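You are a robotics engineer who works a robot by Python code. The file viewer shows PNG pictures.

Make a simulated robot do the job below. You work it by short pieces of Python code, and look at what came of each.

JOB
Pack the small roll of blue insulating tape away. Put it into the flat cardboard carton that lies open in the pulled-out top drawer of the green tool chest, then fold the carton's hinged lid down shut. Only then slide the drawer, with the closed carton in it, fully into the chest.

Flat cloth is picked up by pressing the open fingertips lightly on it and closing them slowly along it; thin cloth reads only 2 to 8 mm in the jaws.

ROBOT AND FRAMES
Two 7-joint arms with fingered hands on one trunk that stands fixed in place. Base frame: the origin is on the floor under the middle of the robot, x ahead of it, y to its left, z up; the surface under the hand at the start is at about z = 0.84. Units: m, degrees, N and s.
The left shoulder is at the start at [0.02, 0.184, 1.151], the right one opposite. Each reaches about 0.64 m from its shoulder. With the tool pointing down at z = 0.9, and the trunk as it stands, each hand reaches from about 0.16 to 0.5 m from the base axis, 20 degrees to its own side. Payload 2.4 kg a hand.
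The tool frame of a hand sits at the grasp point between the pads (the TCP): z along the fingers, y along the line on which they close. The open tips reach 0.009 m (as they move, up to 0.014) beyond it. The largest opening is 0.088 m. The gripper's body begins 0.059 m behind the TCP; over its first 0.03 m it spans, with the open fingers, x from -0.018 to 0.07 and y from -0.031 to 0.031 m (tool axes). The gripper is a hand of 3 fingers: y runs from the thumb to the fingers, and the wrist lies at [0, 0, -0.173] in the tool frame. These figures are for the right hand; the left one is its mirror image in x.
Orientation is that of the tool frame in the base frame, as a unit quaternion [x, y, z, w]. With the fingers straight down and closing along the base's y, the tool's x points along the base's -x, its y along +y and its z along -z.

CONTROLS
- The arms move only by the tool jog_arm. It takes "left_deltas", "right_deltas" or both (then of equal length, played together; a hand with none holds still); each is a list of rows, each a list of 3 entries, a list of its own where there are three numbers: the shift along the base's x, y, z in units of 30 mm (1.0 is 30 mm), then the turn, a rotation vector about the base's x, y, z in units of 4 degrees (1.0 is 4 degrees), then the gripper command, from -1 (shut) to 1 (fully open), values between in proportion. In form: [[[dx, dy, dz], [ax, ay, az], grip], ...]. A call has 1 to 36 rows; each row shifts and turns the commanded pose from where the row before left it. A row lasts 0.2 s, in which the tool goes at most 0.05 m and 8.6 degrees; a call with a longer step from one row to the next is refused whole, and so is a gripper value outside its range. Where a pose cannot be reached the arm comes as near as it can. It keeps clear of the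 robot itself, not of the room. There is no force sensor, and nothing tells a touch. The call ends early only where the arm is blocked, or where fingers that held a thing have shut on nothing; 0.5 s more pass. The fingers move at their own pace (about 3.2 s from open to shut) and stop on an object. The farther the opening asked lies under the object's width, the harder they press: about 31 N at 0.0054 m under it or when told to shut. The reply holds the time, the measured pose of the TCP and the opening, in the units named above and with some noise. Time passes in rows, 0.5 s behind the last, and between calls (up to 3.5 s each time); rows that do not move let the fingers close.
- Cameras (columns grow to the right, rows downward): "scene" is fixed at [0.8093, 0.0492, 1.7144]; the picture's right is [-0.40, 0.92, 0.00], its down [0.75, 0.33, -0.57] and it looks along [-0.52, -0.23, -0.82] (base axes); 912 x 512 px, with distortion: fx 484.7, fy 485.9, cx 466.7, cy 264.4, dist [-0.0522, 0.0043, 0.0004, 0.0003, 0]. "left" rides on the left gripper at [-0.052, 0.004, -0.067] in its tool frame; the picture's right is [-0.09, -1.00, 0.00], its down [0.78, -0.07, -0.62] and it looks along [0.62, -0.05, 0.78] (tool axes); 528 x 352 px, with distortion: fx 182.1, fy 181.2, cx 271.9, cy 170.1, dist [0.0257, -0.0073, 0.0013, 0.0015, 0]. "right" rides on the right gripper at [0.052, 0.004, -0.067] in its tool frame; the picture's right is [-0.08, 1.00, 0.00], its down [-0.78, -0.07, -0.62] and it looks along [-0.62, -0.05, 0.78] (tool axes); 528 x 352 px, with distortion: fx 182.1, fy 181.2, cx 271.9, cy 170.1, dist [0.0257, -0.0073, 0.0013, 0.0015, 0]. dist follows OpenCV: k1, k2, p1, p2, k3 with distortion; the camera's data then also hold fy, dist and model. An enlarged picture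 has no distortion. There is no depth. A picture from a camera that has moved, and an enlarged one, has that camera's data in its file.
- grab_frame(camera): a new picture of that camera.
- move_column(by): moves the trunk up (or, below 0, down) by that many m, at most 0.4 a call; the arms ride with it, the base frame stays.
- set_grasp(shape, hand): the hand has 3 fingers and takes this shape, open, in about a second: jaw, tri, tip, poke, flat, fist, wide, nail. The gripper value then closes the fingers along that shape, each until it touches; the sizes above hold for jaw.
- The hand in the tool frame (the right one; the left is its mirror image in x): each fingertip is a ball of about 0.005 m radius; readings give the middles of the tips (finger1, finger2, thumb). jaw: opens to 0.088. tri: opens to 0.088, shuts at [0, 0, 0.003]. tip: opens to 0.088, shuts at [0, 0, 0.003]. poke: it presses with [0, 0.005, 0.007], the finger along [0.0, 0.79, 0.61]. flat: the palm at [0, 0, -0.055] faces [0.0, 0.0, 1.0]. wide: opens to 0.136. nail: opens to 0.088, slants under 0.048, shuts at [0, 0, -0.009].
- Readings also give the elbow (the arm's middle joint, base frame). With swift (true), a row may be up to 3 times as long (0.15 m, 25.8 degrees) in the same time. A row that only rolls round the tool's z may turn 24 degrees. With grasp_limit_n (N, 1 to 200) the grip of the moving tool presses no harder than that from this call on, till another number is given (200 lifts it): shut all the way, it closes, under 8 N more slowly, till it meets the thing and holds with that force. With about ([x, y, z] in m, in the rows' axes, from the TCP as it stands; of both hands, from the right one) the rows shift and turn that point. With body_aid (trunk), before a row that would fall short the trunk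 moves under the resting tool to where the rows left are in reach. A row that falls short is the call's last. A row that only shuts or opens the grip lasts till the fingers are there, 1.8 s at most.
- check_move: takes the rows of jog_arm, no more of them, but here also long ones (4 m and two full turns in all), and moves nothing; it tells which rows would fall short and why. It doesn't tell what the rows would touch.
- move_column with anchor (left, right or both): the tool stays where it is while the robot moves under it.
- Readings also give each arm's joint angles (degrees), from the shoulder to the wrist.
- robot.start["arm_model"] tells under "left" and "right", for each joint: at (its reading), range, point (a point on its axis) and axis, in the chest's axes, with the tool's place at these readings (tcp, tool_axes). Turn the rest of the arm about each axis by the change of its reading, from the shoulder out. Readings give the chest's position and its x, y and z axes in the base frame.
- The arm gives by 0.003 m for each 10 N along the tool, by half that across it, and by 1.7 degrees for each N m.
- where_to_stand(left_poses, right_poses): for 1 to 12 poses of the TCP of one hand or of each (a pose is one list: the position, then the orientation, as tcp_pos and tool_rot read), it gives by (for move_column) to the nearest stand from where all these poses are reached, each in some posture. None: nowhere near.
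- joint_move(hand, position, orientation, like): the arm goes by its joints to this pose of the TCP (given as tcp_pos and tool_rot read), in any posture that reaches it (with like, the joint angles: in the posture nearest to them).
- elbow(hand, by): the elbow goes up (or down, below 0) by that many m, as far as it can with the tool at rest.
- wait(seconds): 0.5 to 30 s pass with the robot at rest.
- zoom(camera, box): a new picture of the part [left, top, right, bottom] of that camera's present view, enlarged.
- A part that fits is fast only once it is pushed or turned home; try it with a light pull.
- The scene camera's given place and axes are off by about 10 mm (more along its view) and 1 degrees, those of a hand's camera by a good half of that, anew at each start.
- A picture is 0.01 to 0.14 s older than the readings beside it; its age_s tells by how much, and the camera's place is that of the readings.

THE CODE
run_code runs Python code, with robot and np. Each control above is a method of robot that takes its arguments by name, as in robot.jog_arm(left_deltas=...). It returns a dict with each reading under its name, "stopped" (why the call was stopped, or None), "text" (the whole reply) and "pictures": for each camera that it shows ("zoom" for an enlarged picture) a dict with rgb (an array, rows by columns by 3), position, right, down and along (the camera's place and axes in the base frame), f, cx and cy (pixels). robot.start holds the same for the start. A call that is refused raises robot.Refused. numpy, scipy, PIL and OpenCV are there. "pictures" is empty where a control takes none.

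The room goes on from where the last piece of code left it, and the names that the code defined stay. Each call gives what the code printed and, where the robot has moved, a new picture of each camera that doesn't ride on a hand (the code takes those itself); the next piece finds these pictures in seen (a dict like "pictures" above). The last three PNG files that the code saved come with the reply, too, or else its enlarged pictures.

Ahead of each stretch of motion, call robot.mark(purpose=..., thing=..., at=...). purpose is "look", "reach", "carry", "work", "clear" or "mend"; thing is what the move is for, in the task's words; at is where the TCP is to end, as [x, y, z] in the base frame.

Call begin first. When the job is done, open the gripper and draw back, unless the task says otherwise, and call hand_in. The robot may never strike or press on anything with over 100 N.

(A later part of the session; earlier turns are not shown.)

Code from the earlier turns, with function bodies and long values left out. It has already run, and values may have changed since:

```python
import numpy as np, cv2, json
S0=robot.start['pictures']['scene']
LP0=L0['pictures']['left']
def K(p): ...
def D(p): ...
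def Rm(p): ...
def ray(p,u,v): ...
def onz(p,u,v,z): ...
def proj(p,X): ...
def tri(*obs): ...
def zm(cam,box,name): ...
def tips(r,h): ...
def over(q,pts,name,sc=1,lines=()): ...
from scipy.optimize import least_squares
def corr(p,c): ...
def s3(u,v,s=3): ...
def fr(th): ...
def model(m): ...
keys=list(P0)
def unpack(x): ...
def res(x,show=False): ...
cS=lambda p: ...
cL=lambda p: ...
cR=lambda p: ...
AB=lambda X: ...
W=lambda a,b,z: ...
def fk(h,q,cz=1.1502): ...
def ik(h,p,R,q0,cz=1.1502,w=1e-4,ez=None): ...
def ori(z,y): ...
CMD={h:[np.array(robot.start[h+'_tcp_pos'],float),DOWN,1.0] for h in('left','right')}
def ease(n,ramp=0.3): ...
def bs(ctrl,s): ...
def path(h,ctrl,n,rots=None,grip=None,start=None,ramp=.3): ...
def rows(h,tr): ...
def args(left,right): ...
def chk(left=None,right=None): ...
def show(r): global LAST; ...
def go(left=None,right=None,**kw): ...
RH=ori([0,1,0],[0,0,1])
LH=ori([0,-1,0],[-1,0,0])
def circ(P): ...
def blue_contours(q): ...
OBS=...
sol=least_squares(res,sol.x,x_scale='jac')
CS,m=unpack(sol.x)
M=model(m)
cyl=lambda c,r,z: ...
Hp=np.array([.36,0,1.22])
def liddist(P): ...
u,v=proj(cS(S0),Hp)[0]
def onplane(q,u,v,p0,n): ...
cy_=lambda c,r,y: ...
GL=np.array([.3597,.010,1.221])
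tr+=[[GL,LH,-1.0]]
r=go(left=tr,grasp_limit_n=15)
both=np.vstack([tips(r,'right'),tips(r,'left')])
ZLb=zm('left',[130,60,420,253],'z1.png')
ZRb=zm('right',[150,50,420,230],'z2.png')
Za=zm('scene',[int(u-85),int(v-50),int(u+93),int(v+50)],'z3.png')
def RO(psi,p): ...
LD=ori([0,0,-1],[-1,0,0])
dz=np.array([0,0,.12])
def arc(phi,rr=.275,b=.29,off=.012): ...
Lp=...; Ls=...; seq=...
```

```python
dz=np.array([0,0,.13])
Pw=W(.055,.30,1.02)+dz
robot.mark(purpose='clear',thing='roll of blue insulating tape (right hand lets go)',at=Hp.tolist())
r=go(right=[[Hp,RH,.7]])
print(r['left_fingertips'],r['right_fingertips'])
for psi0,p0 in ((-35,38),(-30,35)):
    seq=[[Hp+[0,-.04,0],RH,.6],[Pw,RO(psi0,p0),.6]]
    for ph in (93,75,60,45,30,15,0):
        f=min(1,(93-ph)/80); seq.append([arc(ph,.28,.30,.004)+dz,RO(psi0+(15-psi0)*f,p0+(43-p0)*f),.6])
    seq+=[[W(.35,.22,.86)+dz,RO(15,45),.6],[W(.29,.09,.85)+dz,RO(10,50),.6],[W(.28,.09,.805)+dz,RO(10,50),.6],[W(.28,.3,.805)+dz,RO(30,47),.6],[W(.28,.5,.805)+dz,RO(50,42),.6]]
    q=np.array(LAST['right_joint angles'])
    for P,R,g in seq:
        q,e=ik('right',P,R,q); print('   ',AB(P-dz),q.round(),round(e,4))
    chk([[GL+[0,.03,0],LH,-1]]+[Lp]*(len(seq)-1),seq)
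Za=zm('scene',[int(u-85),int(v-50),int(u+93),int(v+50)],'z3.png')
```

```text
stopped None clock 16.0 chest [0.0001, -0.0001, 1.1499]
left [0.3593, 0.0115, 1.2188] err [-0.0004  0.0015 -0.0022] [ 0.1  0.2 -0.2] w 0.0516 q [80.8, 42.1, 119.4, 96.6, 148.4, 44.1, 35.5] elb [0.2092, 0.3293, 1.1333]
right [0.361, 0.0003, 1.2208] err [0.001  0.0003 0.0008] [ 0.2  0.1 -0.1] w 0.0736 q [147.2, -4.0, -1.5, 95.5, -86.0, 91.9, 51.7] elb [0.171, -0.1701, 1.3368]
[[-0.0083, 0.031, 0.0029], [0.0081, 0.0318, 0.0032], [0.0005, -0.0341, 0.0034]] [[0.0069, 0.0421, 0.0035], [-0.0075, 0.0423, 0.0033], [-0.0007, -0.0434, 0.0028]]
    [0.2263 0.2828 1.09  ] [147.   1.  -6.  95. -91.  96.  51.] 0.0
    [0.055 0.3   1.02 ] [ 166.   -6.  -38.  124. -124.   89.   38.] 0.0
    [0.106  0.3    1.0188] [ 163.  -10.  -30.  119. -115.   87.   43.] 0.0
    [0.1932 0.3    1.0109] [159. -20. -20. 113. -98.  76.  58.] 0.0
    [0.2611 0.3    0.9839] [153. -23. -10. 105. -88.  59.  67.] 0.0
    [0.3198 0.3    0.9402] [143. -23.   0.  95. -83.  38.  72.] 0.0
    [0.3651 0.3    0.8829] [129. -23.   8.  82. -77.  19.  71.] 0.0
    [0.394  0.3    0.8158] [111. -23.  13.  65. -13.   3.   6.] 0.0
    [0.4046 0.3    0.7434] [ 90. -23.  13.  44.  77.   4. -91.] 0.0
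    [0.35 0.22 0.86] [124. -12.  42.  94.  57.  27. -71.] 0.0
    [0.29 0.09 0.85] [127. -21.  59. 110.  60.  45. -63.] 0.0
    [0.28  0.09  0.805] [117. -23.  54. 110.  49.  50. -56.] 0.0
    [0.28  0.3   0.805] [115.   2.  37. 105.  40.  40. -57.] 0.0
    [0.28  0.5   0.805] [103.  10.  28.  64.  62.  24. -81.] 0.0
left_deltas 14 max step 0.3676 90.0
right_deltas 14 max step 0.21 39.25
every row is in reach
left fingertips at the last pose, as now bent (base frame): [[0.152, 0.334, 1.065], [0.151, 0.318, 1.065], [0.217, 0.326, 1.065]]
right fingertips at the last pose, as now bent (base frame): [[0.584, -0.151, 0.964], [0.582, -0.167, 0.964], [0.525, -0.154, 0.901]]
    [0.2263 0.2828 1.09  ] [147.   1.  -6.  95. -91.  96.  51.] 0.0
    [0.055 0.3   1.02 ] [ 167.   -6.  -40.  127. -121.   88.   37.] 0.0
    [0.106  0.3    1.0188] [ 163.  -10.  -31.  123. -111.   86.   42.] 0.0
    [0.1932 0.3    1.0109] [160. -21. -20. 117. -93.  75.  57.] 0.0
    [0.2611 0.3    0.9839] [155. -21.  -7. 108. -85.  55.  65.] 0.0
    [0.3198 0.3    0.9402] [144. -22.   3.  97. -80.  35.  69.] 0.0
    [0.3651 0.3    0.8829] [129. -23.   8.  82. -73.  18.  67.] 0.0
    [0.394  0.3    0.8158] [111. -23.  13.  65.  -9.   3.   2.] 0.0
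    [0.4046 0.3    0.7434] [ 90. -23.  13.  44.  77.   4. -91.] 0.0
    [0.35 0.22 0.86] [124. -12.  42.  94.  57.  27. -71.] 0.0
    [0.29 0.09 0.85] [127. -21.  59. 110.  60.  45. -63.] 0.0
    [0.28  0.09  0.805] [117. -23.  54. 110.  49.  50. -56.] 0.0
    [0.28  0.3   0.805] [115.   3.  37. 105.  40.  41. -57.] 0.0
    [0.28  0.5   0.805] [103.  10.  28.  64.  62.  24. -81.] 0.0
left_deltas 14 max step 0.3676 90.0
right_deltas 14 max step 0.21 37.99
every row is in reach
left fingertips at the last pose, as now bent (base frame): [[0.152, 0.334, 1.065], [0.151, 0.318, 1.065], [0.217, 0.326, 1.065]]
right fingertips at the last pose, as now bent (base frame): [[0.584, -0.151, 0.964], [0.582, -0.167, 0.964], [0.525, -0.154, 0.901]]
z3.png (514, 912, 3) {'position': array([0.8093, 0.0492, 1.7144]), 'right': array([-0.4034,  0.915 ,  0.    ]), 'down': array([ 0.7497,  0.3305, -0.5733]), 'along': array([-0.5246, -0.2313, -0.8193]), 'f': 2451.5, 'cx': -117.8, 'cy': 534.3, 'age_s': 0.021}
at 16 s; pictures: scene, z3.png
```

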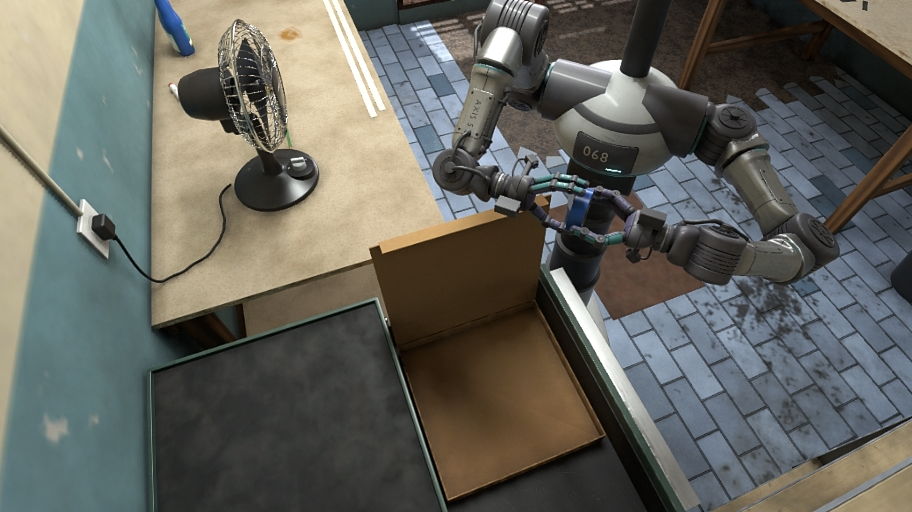

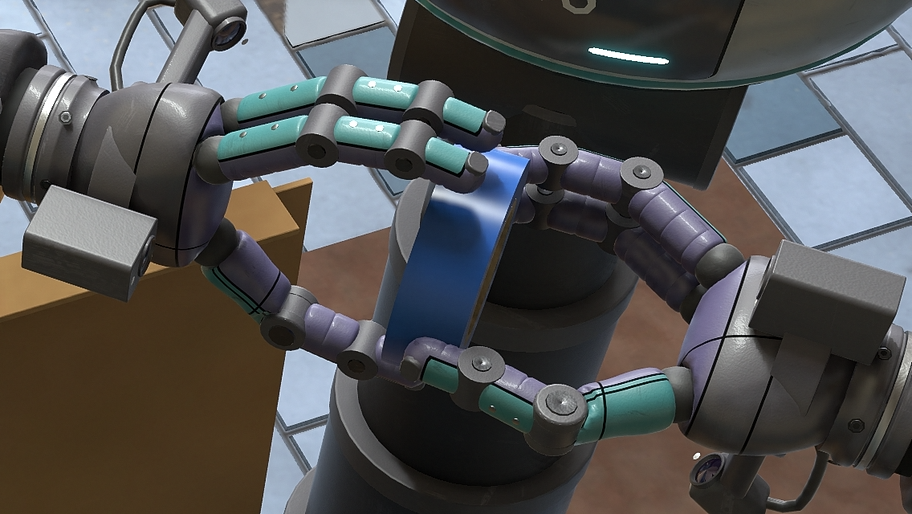

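```python
n=18
RW=RO(-35,38)
trR=path('right',[Hp+[0,-.06,0],[.29,-.15,1.20],Pw],14,rots=[(.15,RH),(1,RW)],grip=[.7]*3+[-1.]*11); trR+=[trR[-1]]*(n-14)
PL=W(.26,.275,.89)
trL=[list(CMD['left'])]*2+path('left',[[.372,.01,1.12],W(.26,.275,1.0),PL],n-2,rots=[(.95,LD)],ramp=.2)
c=chk(trL,trR)
print([round(liddist(p[0]),3) for p in trR])
assert 'every row is in reach' in c['text']
robot.mark(purpose='carry',thing='roll of blue insulating tape',at=W(.26,.275,.723).tolist())
r=go(trL,trR)
LP4=robot.grab_frame(camera='left')['pictures']['left']; RP4=robot.grab_frame(camera='right')['pictures']['right']
def wire(M): return [[M[k] for k in ('h0','h1','f1','f0','h0','l0','l1','h1')],[M['ff0'],M['ff1']],[M['n0'],M['n1']],[M['hb0'],M['fb0']],[M['d1'],M['d1']+W(.56,0,0)],[M['k1'],M['k0'],M['k0']+W(.6,0,0)]]
over(cL(LP4),[],'z1.png',3,lines=wire(M)); over(cR(RP4),list(M[k] for k in('l0','l1','fr0','fr1','k0','d0','d1','n0','n1','f0','f1')),'z2.png',3)
```

```text
left_deltas 18 max step 0.0242 6.91
right_deltas 18 max step 0.0207 4.21
every row is in reach
left fingertips at the last pose, as now bent (base frame): [[0.346, -0.002, 0.885], [0.345, -0.018, 0.885], [0.411, -0.01, 0.885]]
right fingertips at the last pose, as now bent (base frame): [[0.248, -0.144, 1.181], [0.264, -0.147, 1.181], [0.247, -0.199, 1.114]]
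[np.float64(0.18), np.float64(0.175), np.float64(0.165), np.float64(0.153), np.float64(0.141), np.float64(0.13), np.float64(0.12), np.float64(0.112), np.float64(0.104), np.float64(0.096), np.float64(0.087), np.float64(0.082), np.float64(0.079), np.float64(0.078), np.float64(0.078), np.float64(0.078), np.float64(0.078), np.float64(0.078)]
stopped None clock 20.1 chest [0.0001, -0.0003, 1.1502]
left [0.3775, -0.0112, 0.8884] err [-0.0008 -0.0006 -0.0016] [ 0.3 -0.2 -0. ] w 0.0516 q [90.4, -0.4, 64.7, 64.6, 101.6, 67.5, 62.7] elb [0.2583, 0.1588, 1.1409]
right [0.2505, -0.1745, 1.1495] err [-0.0005 -0.0013 -0.0005] [0.3 0.  0.2] w 0.0004 q [164.6, -7.7, -40.1, 123.4, -123.4, 91.3, 35.9] elb [0.103, -0.1683, 1.3769]
at 20 s; pictures: scene, z1.png, z2.png
```

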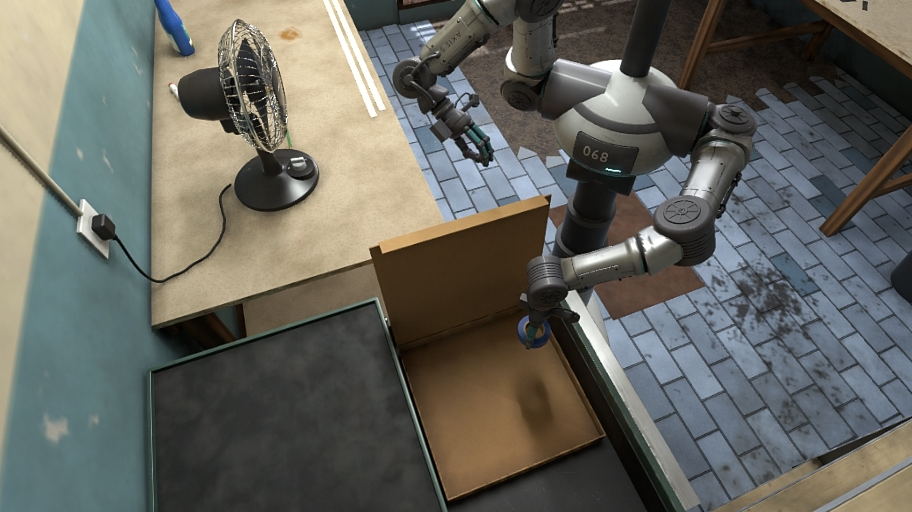

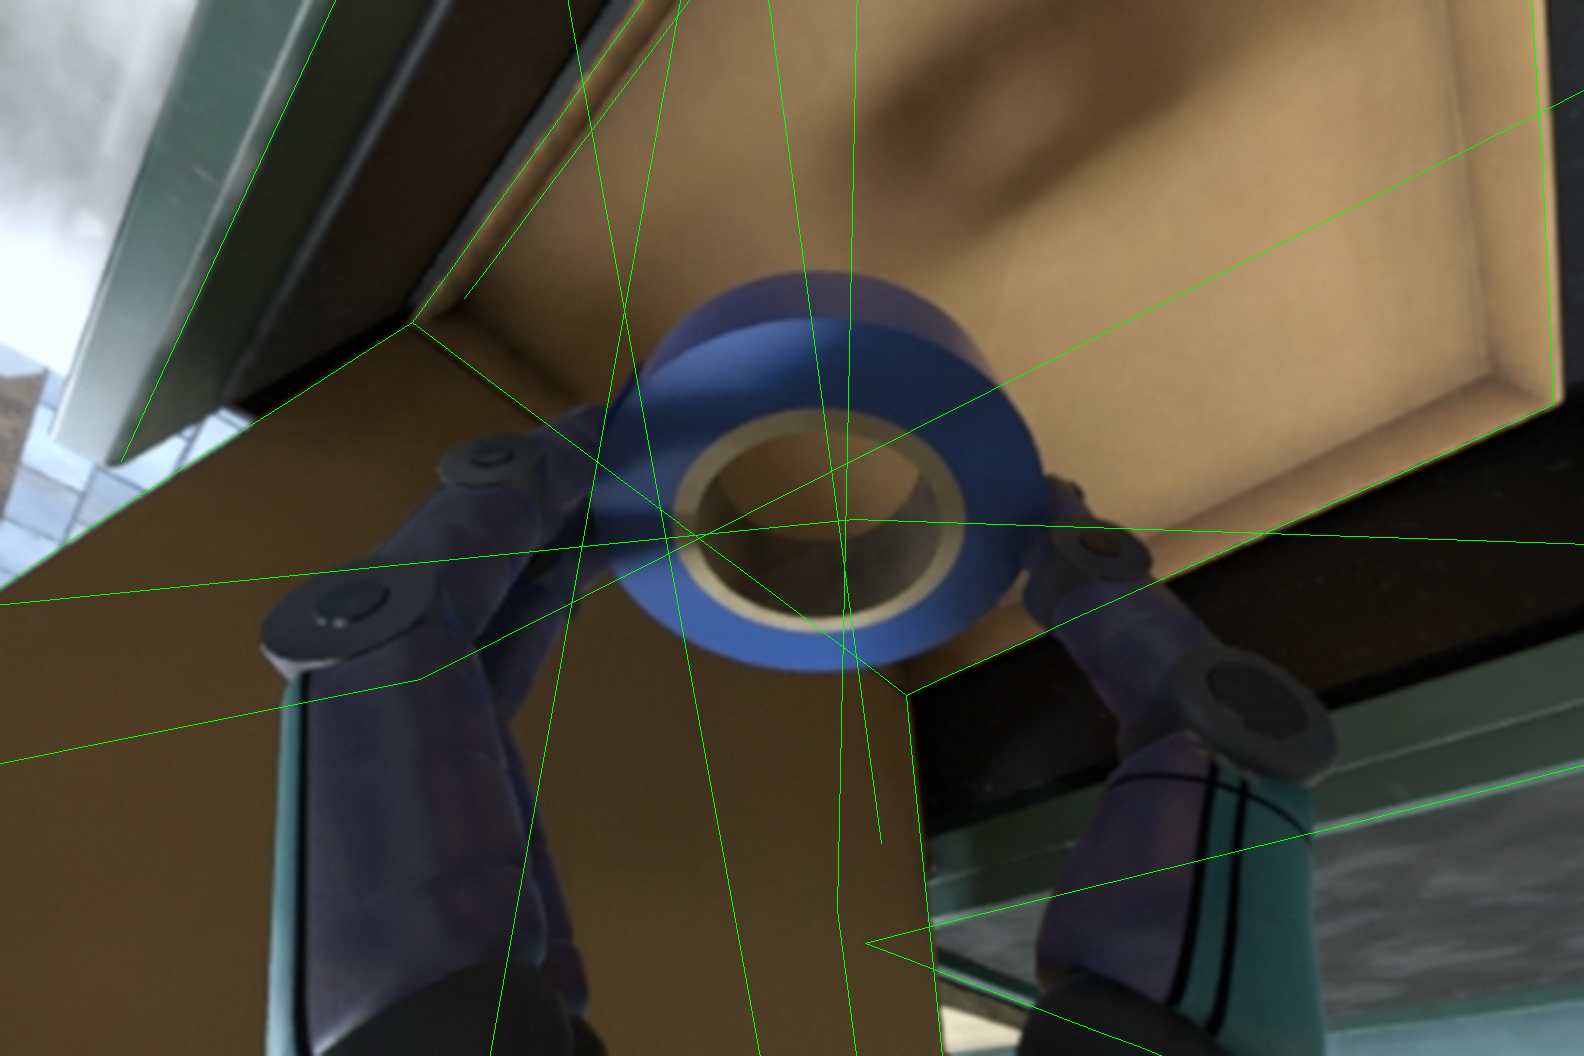

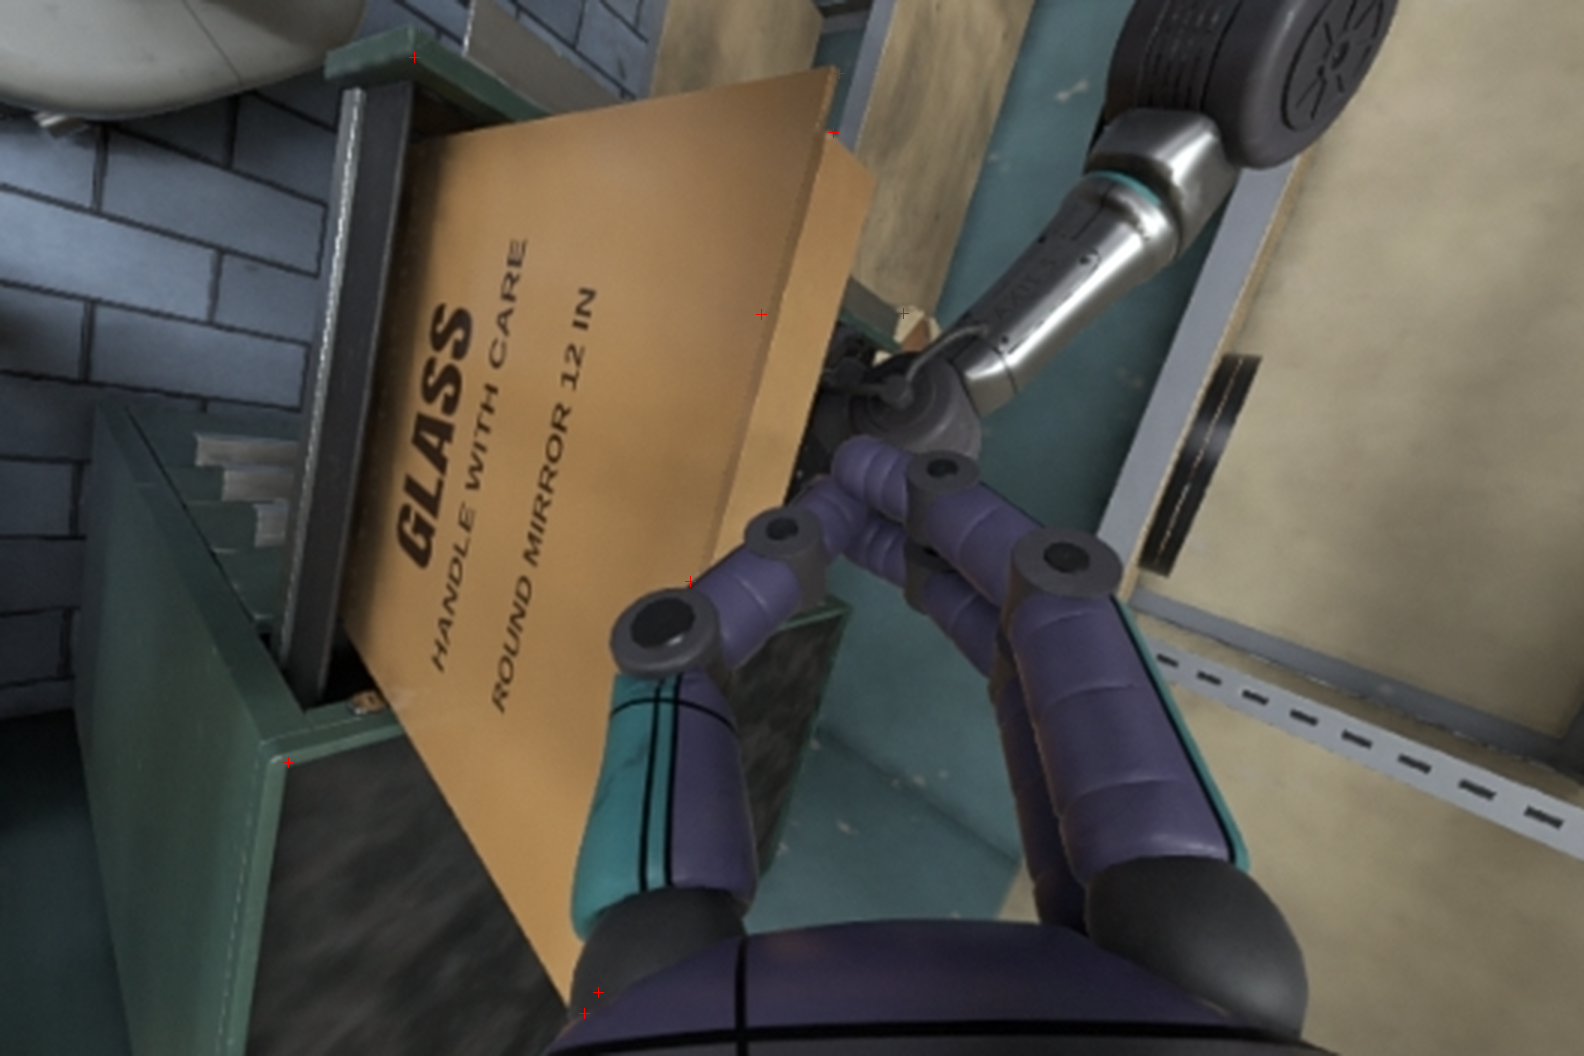

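```python
ZLc=zm('left',[105,75,193,134],'z1.png'); over(ZLc,[],'z1.png',2)
ZLd=zm('left',[440,100,528,159],'z2.png'); over(ZLd,[],'z2.png',2)
ZRc=zm('right',[15,125,225,265],'z3.png'); over(ZRc,[],'z3.png',3)
```

```text
z1.png (354, 528, 3) {'position': array([0.3741, 0.0404, 0.9559]), 'right': array([0.9963, 0.0859, 0.003 ]), 'down': array([ 0.0658, -0.7839,  0.6174]), 'along': array([ 0.0554, -0.615 , -0.7866]), 'f': 1093.3, 'cx': 994.4, 'cy': 570.0, 'age_s': 0.031}
z2.png (354, 528, 3) {'position': array([0.3741, 0.0404, 0.9559]), 'right': array([0.9963, 0.0859, 0.003 ]), 'down': array([ 0.0658, -0.7839,  0.6174]), 'along': array([ 0.0554, -0.615 , -0.7866]), 'f': 1108.9, 'cx': -996.1, 'cy': 421.8, 'age_s': 0.031}
z3.png (354, 528, 3) {'position': array([ 0.1903, -0.2151,  1.1946]), 'right': array([0.1887, 0.5875, 0.7869]), 'down': array([ 0.6801, -0.6563,  0.3269]), 'along': array([ 0.7085,  0.4734, -0.5234]), 'f': 461.2, 'cx': 643.4, 'cy': 114.6, 'age_s': 0.047}
at 20 s; pictures: z1.png, z2.png, z3.png
```

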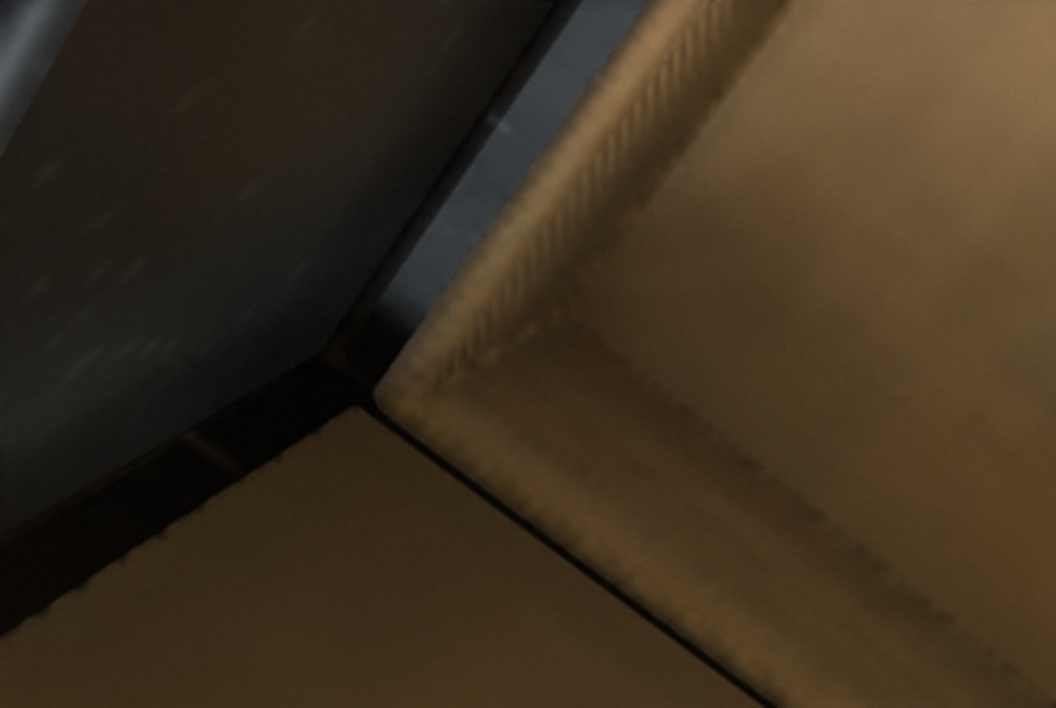

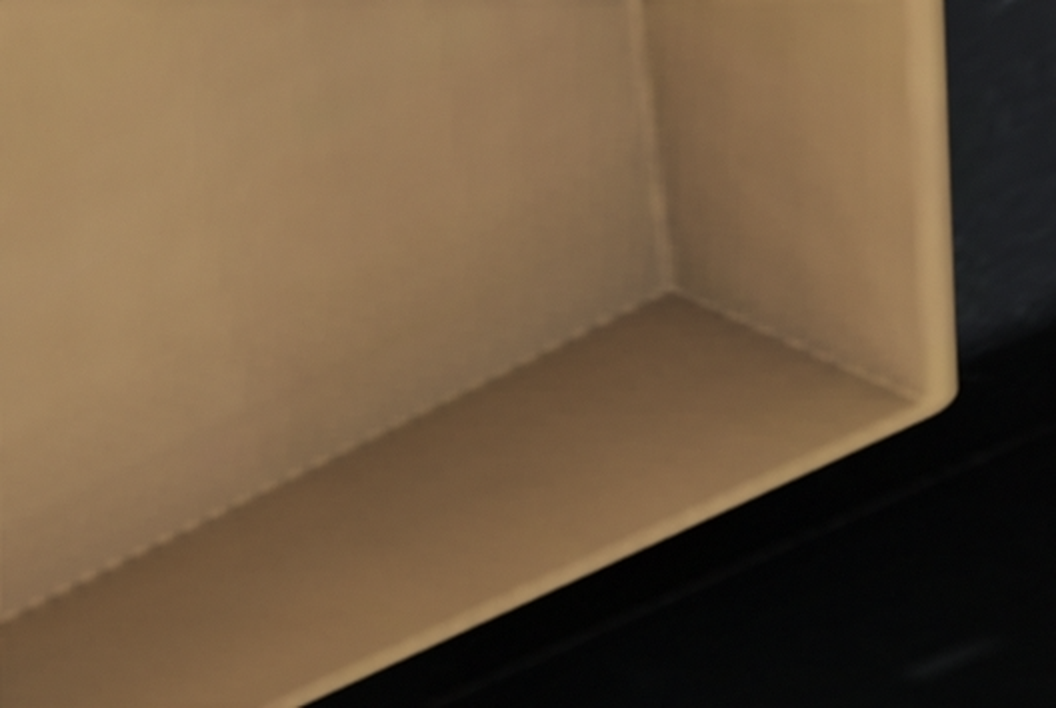

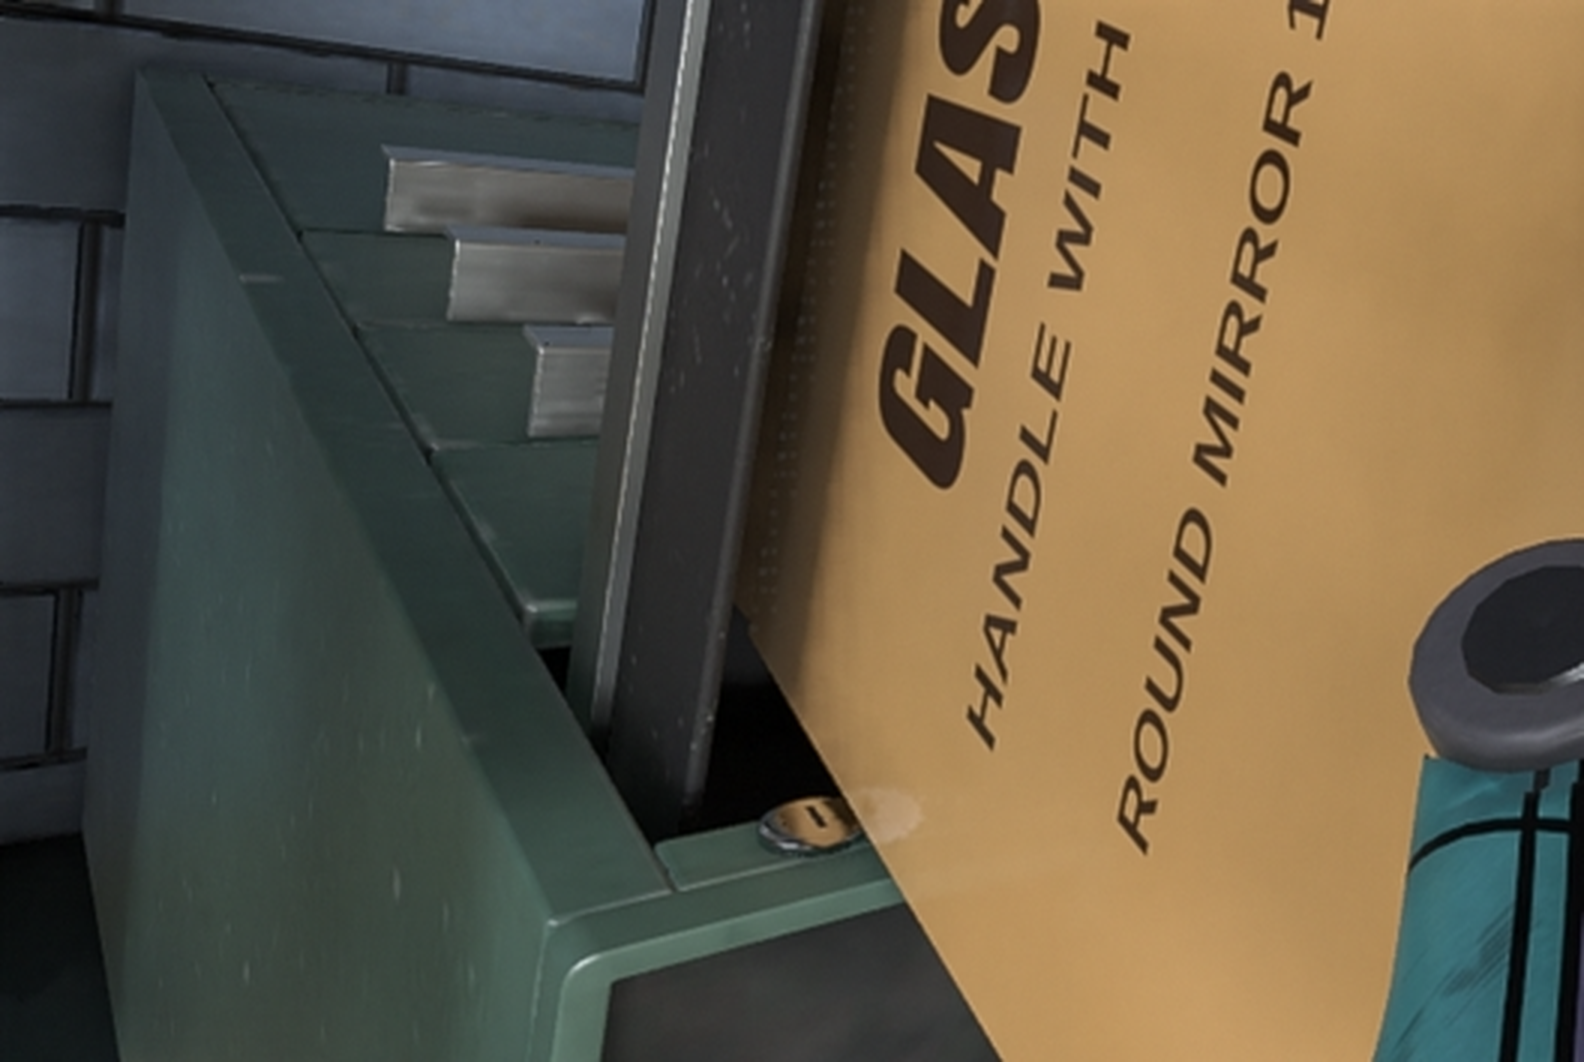

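```python
_model=model
def model(m):
    M=_model(m); C=fr(m['thc'])
    M['fb1']=M['h0']+np.array([m['cl']-.003,m['cw']-.003,m['fz']-m['cz']])@C
    M['hb0']=M['h0']+np.array([.005,.003,m['fz']-m['cz']])@C
    return M
OBS+=[('l',ZLc,'h0',*s3(362,403,2),2.5),('l',ZLc,'hb0',*s3(562,314,2),3),('l',ZLd,'f1',*s3(958,402,2),3),('l',ZLd,'fb1',*s3(670,290,2),3),
('l',LP4,'h1',*s3(907,695),1),('r',RP4,'l0',*s3(836,68),1),('r',RP4,'fr0',*s3(826,130),1),('r',RP4,'ff0',*s3(877,178),1),('r',RP4,'d0',*s3(415,27),1),('r',ZRc,'k0',*s3(595,970),2)]
sol=least_squares(res,sol.x,x_scale='jac'); CS,m=unpack(sol.x); res(sol.x,True); M=model(m)
sd=np.sqrt(np.diag(np.linalg.inv(sol.jac.T@sol.jac)))
for c in CS: print(c,CS[c][:3],np.degrees(CS[c][3:]))
print({k:(float(round(m[k],4)),float(round(s,4))) for k,s in zip(keys,sd[18:])})
for uv in ((541,345),(458,240),(392,158),(528,436),(448,318)):
    print('handle',AB(onplane(cR(ZRc),*s3(*uv),W(m['ha'],0,0),W(1,0,0))))
for uv in ((525,607),(433,453),(655,845)):
    print('front',AB(onplane(cR(ZRc),*s3(*uv),W(m['da'],0,0),W(1,0,0))))
ZLe=zm('left',[160,85,385,235],'z1.png')
def tape_in(q,zs):
    c=blue_contours(q)
    for z in zs:
        P=np.array([onz(q,u,v,z) for u,v in c]); print(z,circ(P))
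try: tape_in(cL(ZLe),(.89,.893,.896))
except Exception as e: print(e)
c0=np.array(LAST['left_tcp_pos'])
over(cL(ZLe),[],'z1.png',2,lines=[cyl(c0,.031,c0[2]+.004),cyl(c0,.0207,c0[2]+.004),cyl(c0,.031,c0[2]-.015)])
print(LAST['right_fingertips'])
```

```text
s R1 [4.9179 0.2674]
s RT [ 5.3715 -2.2186]
l L2 [-5.2663  6.0157]
s [ 0.2752 -0.4418  0.895 ] [-3.8682 -1.2323]
s [ 0.291  -0.4424  0.8953] [-5.5255 -0.2346]
l hb0 [-0.3304 -4.9928]
s [-0.0065 -0.0004 -0.0022] [0.338  0.329  0.2865]
l [0.0001 0.0011 0.0038] [ 0.1449  0.3444 -0.863 ]
r [-0.0058 -0.0009 -0.0066] [-0.0149  0.1234 -0.0451]
{'th': (45.1269, 0.1076), 'thc': (44.9258, 0.0982), 'ca': (0.1238, 0.0008), 'cb': (0.1934, 0.0005), 'cl': (0.3333, 0.001), 'cw': (0.3335, 0.0008), 'cz': (0.7421, 0.001), 'phi': (93.5008, 0.1731), 'll': (0.3337, 0.001), 'fl': (0.0237, 0.0006), 'fin': (0.0169, 0.0004), 'fo': (0.0057, 0.0006), 'tx': (0.2818, 0.0007), 'ty': (-0.4912, 0.0007), 'tz': (0.8609, 0.001), 'ka': (0.0639, 0.0015), 'kb': (0.5396, 0.0009), 'kd': (0.4497, 0.0014), 'kz': (0.8608, 0.0013), 'da': (0.0866, 0.001), 'db': (0.1621, 0.0008), 'dz': (0.8212, 0.0017), 'dt': (0.0135, 0.0007), 'ha': (0.1089, 0.0011), 'hb': (0.1283, 0.0009), 'hz': (0.8198, 0.0018), 'hl': (0.521, 0.0014), 'p1x': (-0.2603, 0.0029), 'p1y': (0.2002, 0.0023), 'p2x': (-0.5788, 0.0044), 'p2y': (0.5152, 0.0032), 'bz': (0.8426, 0.0012), 'ba': (-0.0501, 0.0016), 'bb0': (0.3355, 0.001), 'bb1': (0.9928, 0.0012), 'pex': (0.15, 1.0), 'pey': (-0.7, 1.0), 'pez': (0.845, 1.0), 'kx': (0.2, 1.0), 'ky': (-0.6, 1.0), 'kkz': (0.88, 1.0), 'fz': (0.7147, 0.0011)}
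handle [0.1089 0.5021 0.5613]
handle [0.1089 0.502  0.4342]
handle [0.1089 0.5026 0.3051]
handle [0.1089 0.5369 0.5589]
handle [0.1089 0.5354 0.4318]
front [0.0866 0.5427 0.6806]
front [0.0866 0.5431 0.5566]
front [0.0866 0.5469 0.8089]
z1.png (354, 528, 3) {'position': array([0.3741, 0.0404, 0.9559]), 'right': array([0.9963, 0.0859, 0.003 ]), 'down': array([ 0.0658, -0.7839,  0.6174]), 'along': array([ 0.0554, -0.615 , -0.7866]), 'f': 429.3, 'cx': 263.2, 'cy': 200.9, 'age_s': 0.031}
0.89 (array([ 0.3793, -0.0182]), np.float64(0.022561397915714397))
0.893 (array([ 0.3791, -0.0156]), np.float64(0.021497523576674674))
0.896 (array([ 0.3788, -0.0129]), np.float64(0.020433649237628127))
[[0.0085, 0.0012, 0.0031], [-0.0085, 0.0013, 0.0034], [-0.0002, -0.0035, 0.002]]
at 20 s; pictures: z1.png
```

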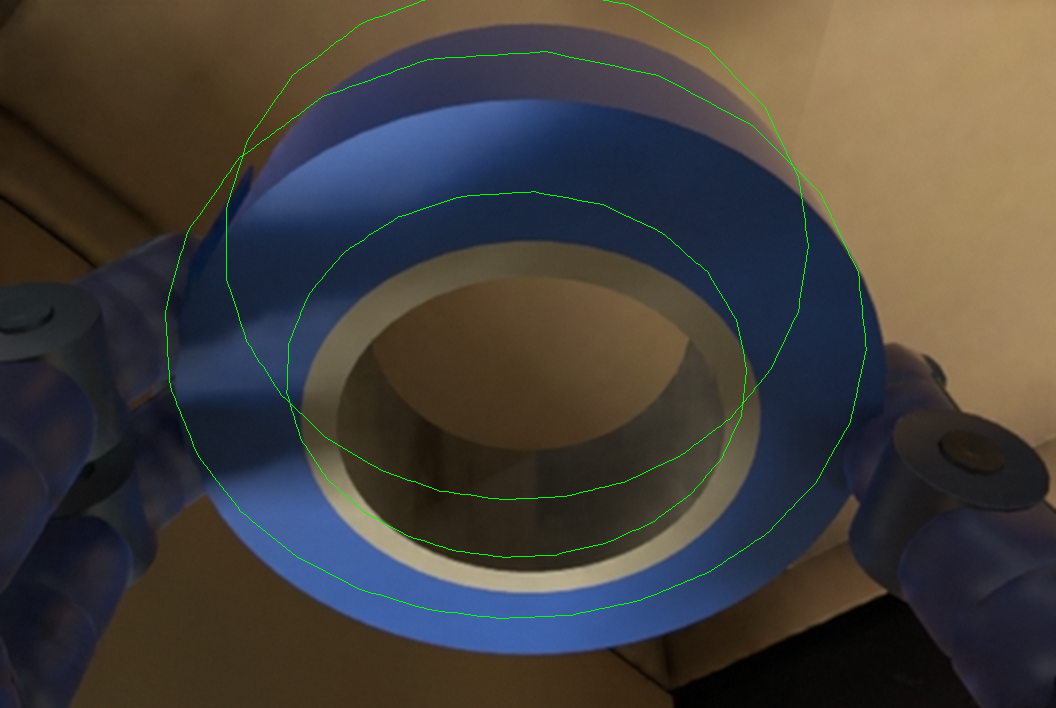

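```python
PP=W(.26,.275,.728)
robot.mark(purpose='carry',thing='roll of blue insulating tape',at=PP.tolist())
r=robot.move_column(by=-.13)
for h in CMD: CMD[h][0]=CMD[h][0]-dz
show(r)
assert r['stopped'] is None and np.linalg.norm(np.array(r['left_tcp_pos'])-CMD['left'][0])<.005
r=go(left=path('left',[PP],4,ramp=.45))
LP5=robot.grab_frame(camera='left')['pictures']['left']
over(cL(LP5),[M[k] for k in ('h0','h1','f1','fb1','hb0')],'z1.png',3)
u,v=proj(cS(S0),PP)[0]
Za=zm('scene',[int(u-76),int(v-50),int(u+76),int(v+35)],'z2.png')
```

```text
stopped None clock 22.2 chest [0.0001, 0.0005, 1.0205]
left [0.3774, -0.0116, 0.7574] err [-0.0009 -0.001  -0.0026] [ 0.2 -0.2 -0. ] w 0.0516 q [89.6, -0.1, 65.8, 64.7, 100.3, 68.1, 62.9] elb [0.2574, 0.1599, 1.0071]
right [0.2515, -0.1734, 1.0209] err [ 0.0005 -0.0002  0.0009] [0.3 0.  0.2] w 0.0004 q [164.5, -7.7, -40.1, 123.5, -123.4, 91.2, 35.8] elb [0.1035, -0.1705, 1.2452]
stopped None clock 23.3 chest [0.0, 0.0005, 1.0204]
left [0.3772, -0.0115, 0.725] err [-0.0011 -0.0009 -0.003 ] [ 0.2 -0.2 -0. ] w 0.0517 q [84.7, -2.1, 63.9, 59.6, 98.7, 65.1, 61.1] elb [0.2559, 0.1522, 0.9878]
right [0.2514, -0.1734, 1.0207] err [ 0.0004 -0.0002  0.0007] [0.3 0.  0.2] w 0.0004 q [164.5, -7.6, -40.1, 123.5, -123.4, 91.2, 35.7] elb [0.1017, -0.1687, 1.2467]
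z2.png (514, 912, 3) {'position': array([0.8093, 0.0492, 1.7144]), 'right': array([-0.4034,  0.915 ,  0.    ]), 'down': array([ 0.7497,  0.3305, -0.5733]), 'along': array([-0.5246, -0.2313, -0.8193]), 'f': 2886.6, 'cx': 99.9, 'cy': -293.4, 'age_s': 0.03}
at 23 s; pictures: scene, z1.png, z2.png
```

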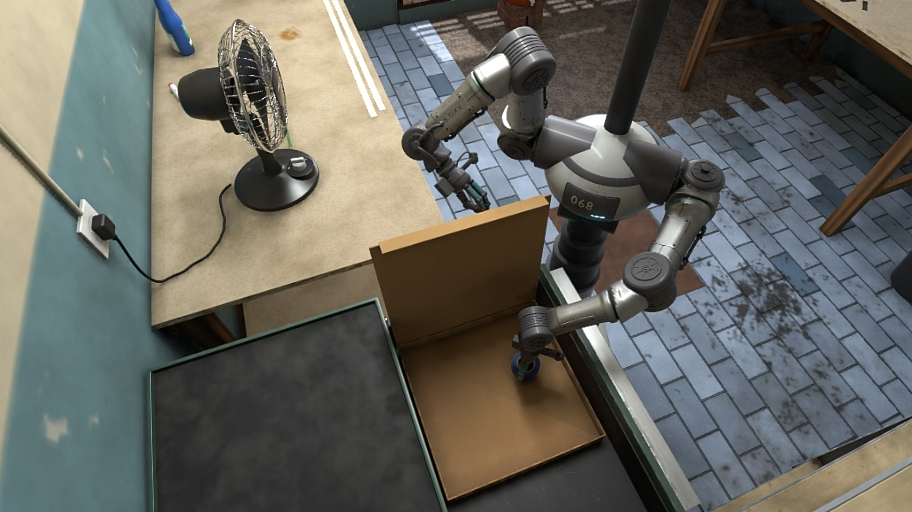

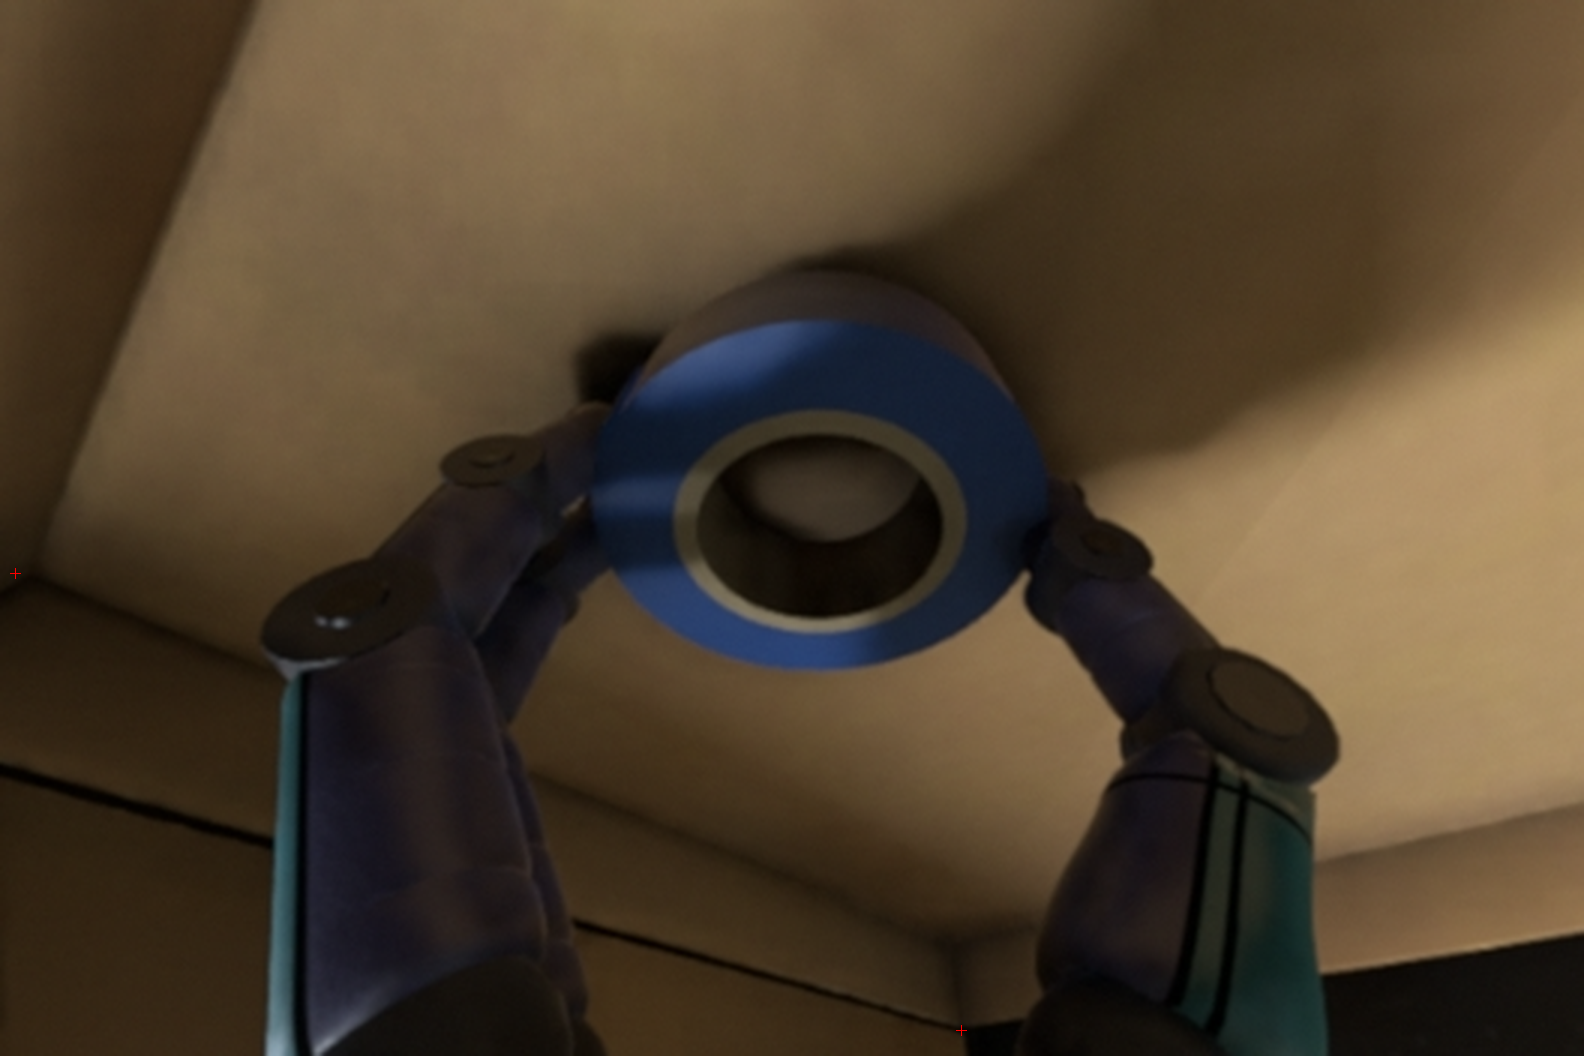

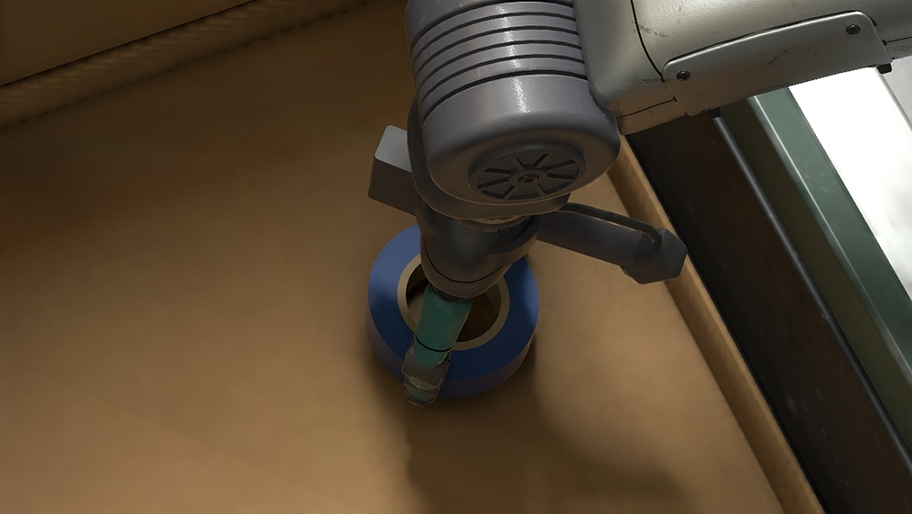

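```python
print('rack',AB(onz(cL(LP0),375/3,240/3,0)))
PK=W(.49,.05,.93)
tr=[[PP,LD,.8]]+path('left',[W(.26,.275,.82),W(.30,.24,.93),PK],14,grip=[.8]*2+[1.]*12)
c=chk(left=tr); assert 'every row is in reach' in c['text']
print([AB(p[0]).round(3).tolist() for p in tr])
robot.mark(purpose='clear',thing='roll of blue insulating tape',at=PK.tolist())
r=go(left=tr)
LP6=robot.grab_frame(camera='left')['pictures']['left']; RP6=robot.grab_frame(camera='right')['pictures']['right']
over(cL(LP6),[M[k] for k in ('h0','h1','f1','fb1','hb0','l1')],'z1.png',2)
over(cR(RP6),[M['l0'],M['fr0'],arc(93.5,.28,.30,.003)],'z2.png',2)
```

```text
rack [ 0.69   -0.6423  0.    ]
left_deltas 15 max step 0.039 0.0
every row is in reach
left fingertips at the last pose, as now bent (base frame): [[0.35, 0.318, 0.925], [0.35, 0.302, 0.925], [0.415, 0.31, 0.925]]
[[0.26, 0.275, 0.728], [0.26, 0.275, 0.735], [0.261, 0.274, 0.756], [0.266, 0.269, 0.787], [0.277, 0.259, 0.821], [0.295, 0.243, 0.852], [0.316, 0.222, 0.876], [0.341, 0.198, 0.895], [0.367, 0.172, 0.909], [0.394, 0.146, 0.918], [0.421, 0.118, 0.924], [0.448, 0.092, 0.928], [0.47, 0.07, 0.93], [0.485, 0.055, 0.93], [0.49, 0.05, 0.93]]
stopped None clock 27.9 chest [0.0001, 0.0007, 1.0204]
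left [0.3815, 0.3102, 0.9285] err [-0.0003 -0.0009 -0.0015] [ 0.2 -0.2 -0. ] w 0.0879 q [117.6, 54.4, 66.1, 78.2, 105.4, 92.2, 20.9] elb [0.1706, 0.3639, 1.0857]
right [0.2514, -0.1733, 1.0205] err [ 0.0004 -0.0001  0.0005] [0.3 0.  0.2] w 0.0004 q [164.5, -7.6, -40.1, 123.5, -123.4, 91.2, 35.7] elb [0.1017, -0.1687, 1.2467]
at 28 s; pictures: scene, z1.png, z2.png
```

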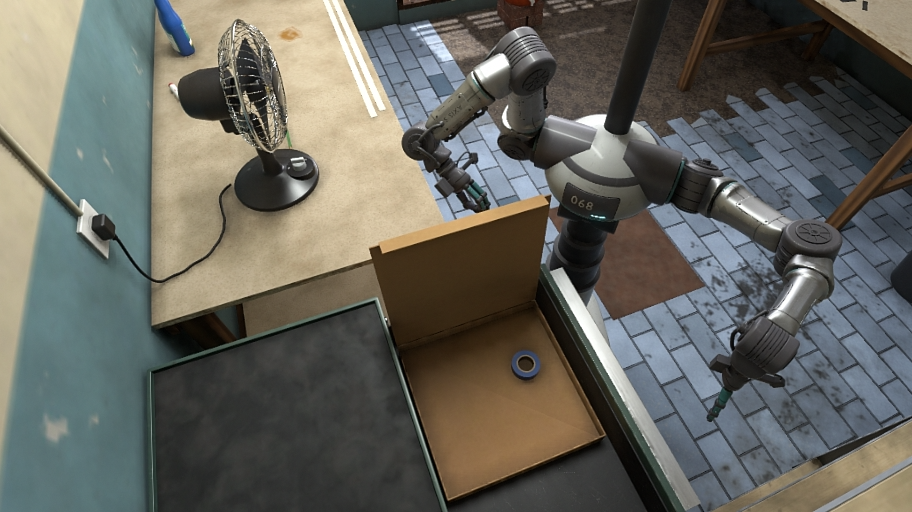

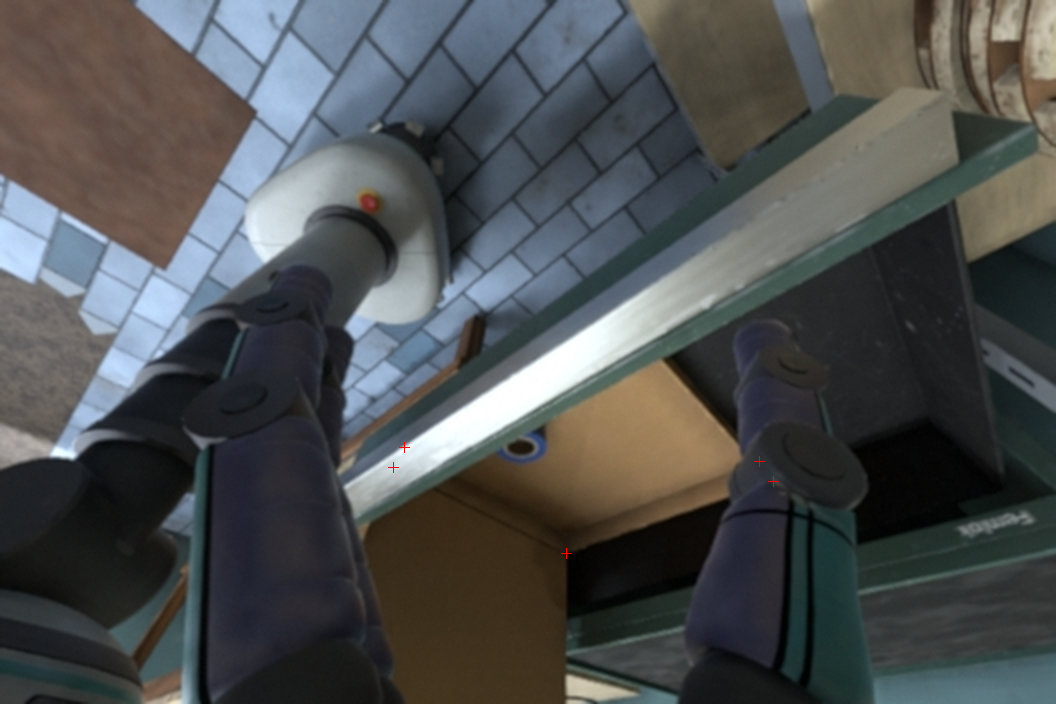

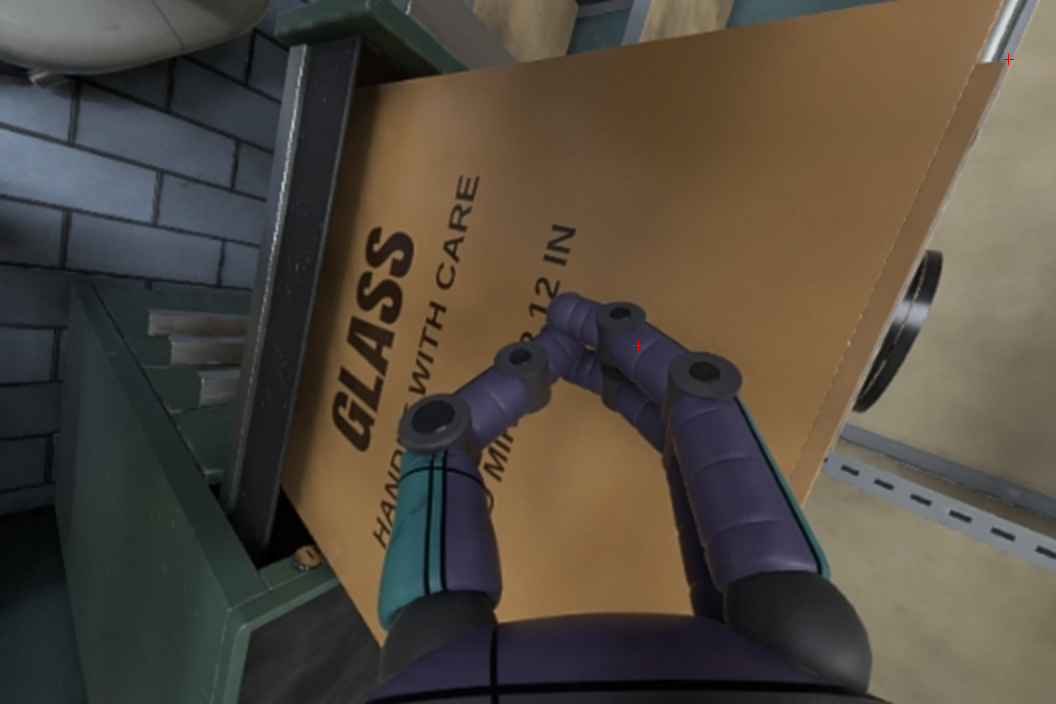

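```python
def lidpose(ph,off=.012):
    f=float(np.clip((98-ph)/85,0,1)); return [arc(ph,.28,.30,off),RO(-35+50*f,38+5*f),-1.]
print(AB(CMD['right'][0]),AB(lidpose(101.7)[0]))
n=10; s=ease(n); e0=CMD['right'][0]-lidpose(101.7)[0]
tr=[]
for x in s:
    p=lidpose(101.7+(55-101.7)*x); p[0]=p[0]+e0*max(0,1-3*x); tr.append(p)
c=chk(right=tr+[lidpose(x) for x in np.linspace(50,0,11)]); assert 'every row is in reach' in c['text']
robot.mark(purpose='work',thing="carton's hinged lid",at=lidpose(0)[0].tolist())
r=go(right=tr)
LP7=robot.grab_frame(camera='left')['pictures']['left']; RP7=robot.grab_frame(camera='right')['pictures']['right']
over(cL(LP7),[M[k] for k in ('h0','h1','f1','fb1','hb0')],'z1.png',2)
over(cR(RP7),[],'z2.png',2)
Za=zm('scene',[330,220,700,512],'z3.png'); over(cS(Za),[],'z3.png',lines=wire(model({**m,'phi':55}))[:2])
```

```text
[0.055 0.3   1.02 ] [0.0552 0.3    1.0138]
right_deltas 21 max step 0.0291 3.51
every row is in reach
right fingertips at the last pose, as now bent (base frame): [[0.494, 0.08, 0.751], [0.502, 0.066, 0.753], [0.495, 0.071, 0.752]]
stopped None clock 30.4 chest [-0.0001, 0.0002, 1.0189]
left [0.3817, 0.31, 0.9288] err [-0.0001 -0.0011 -0.0012] [ 0.2 -0.2 -0. ] w 0.0879 q [117.7, 54.3, 66.2, 78.1, 105.4, 92.4, 20.9] elb [0.1656, 0.3666, 1.0837]
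right [0.4059, -0.0178, 0.9784] err [-0.0004  0.0002  0.0001] [0.2 0.1 0.1] w 0.0004 q [153.6, -10.5, 4.7, 104.5, -96.7, 39.0, 70.8] elb [0.1457, -0.137, 1.2207]
z3.png (514, 912, 3) {'position': array([0.8093, 0.0492, 1.7144]), 'right': array([-0.4034,  0.915 ,  0.    ]), 'down': array([ 0.7497,  0.3305, -0.5733]), 'along': array([-0.5246, -0.2313, -0.8193]), 'f': 835.4, 'cx': 369.7, 'cy': 77.2, 'age_s': 0.016}
at 31 s; pictures: scene, z1.png, z2.png, z3.png
```

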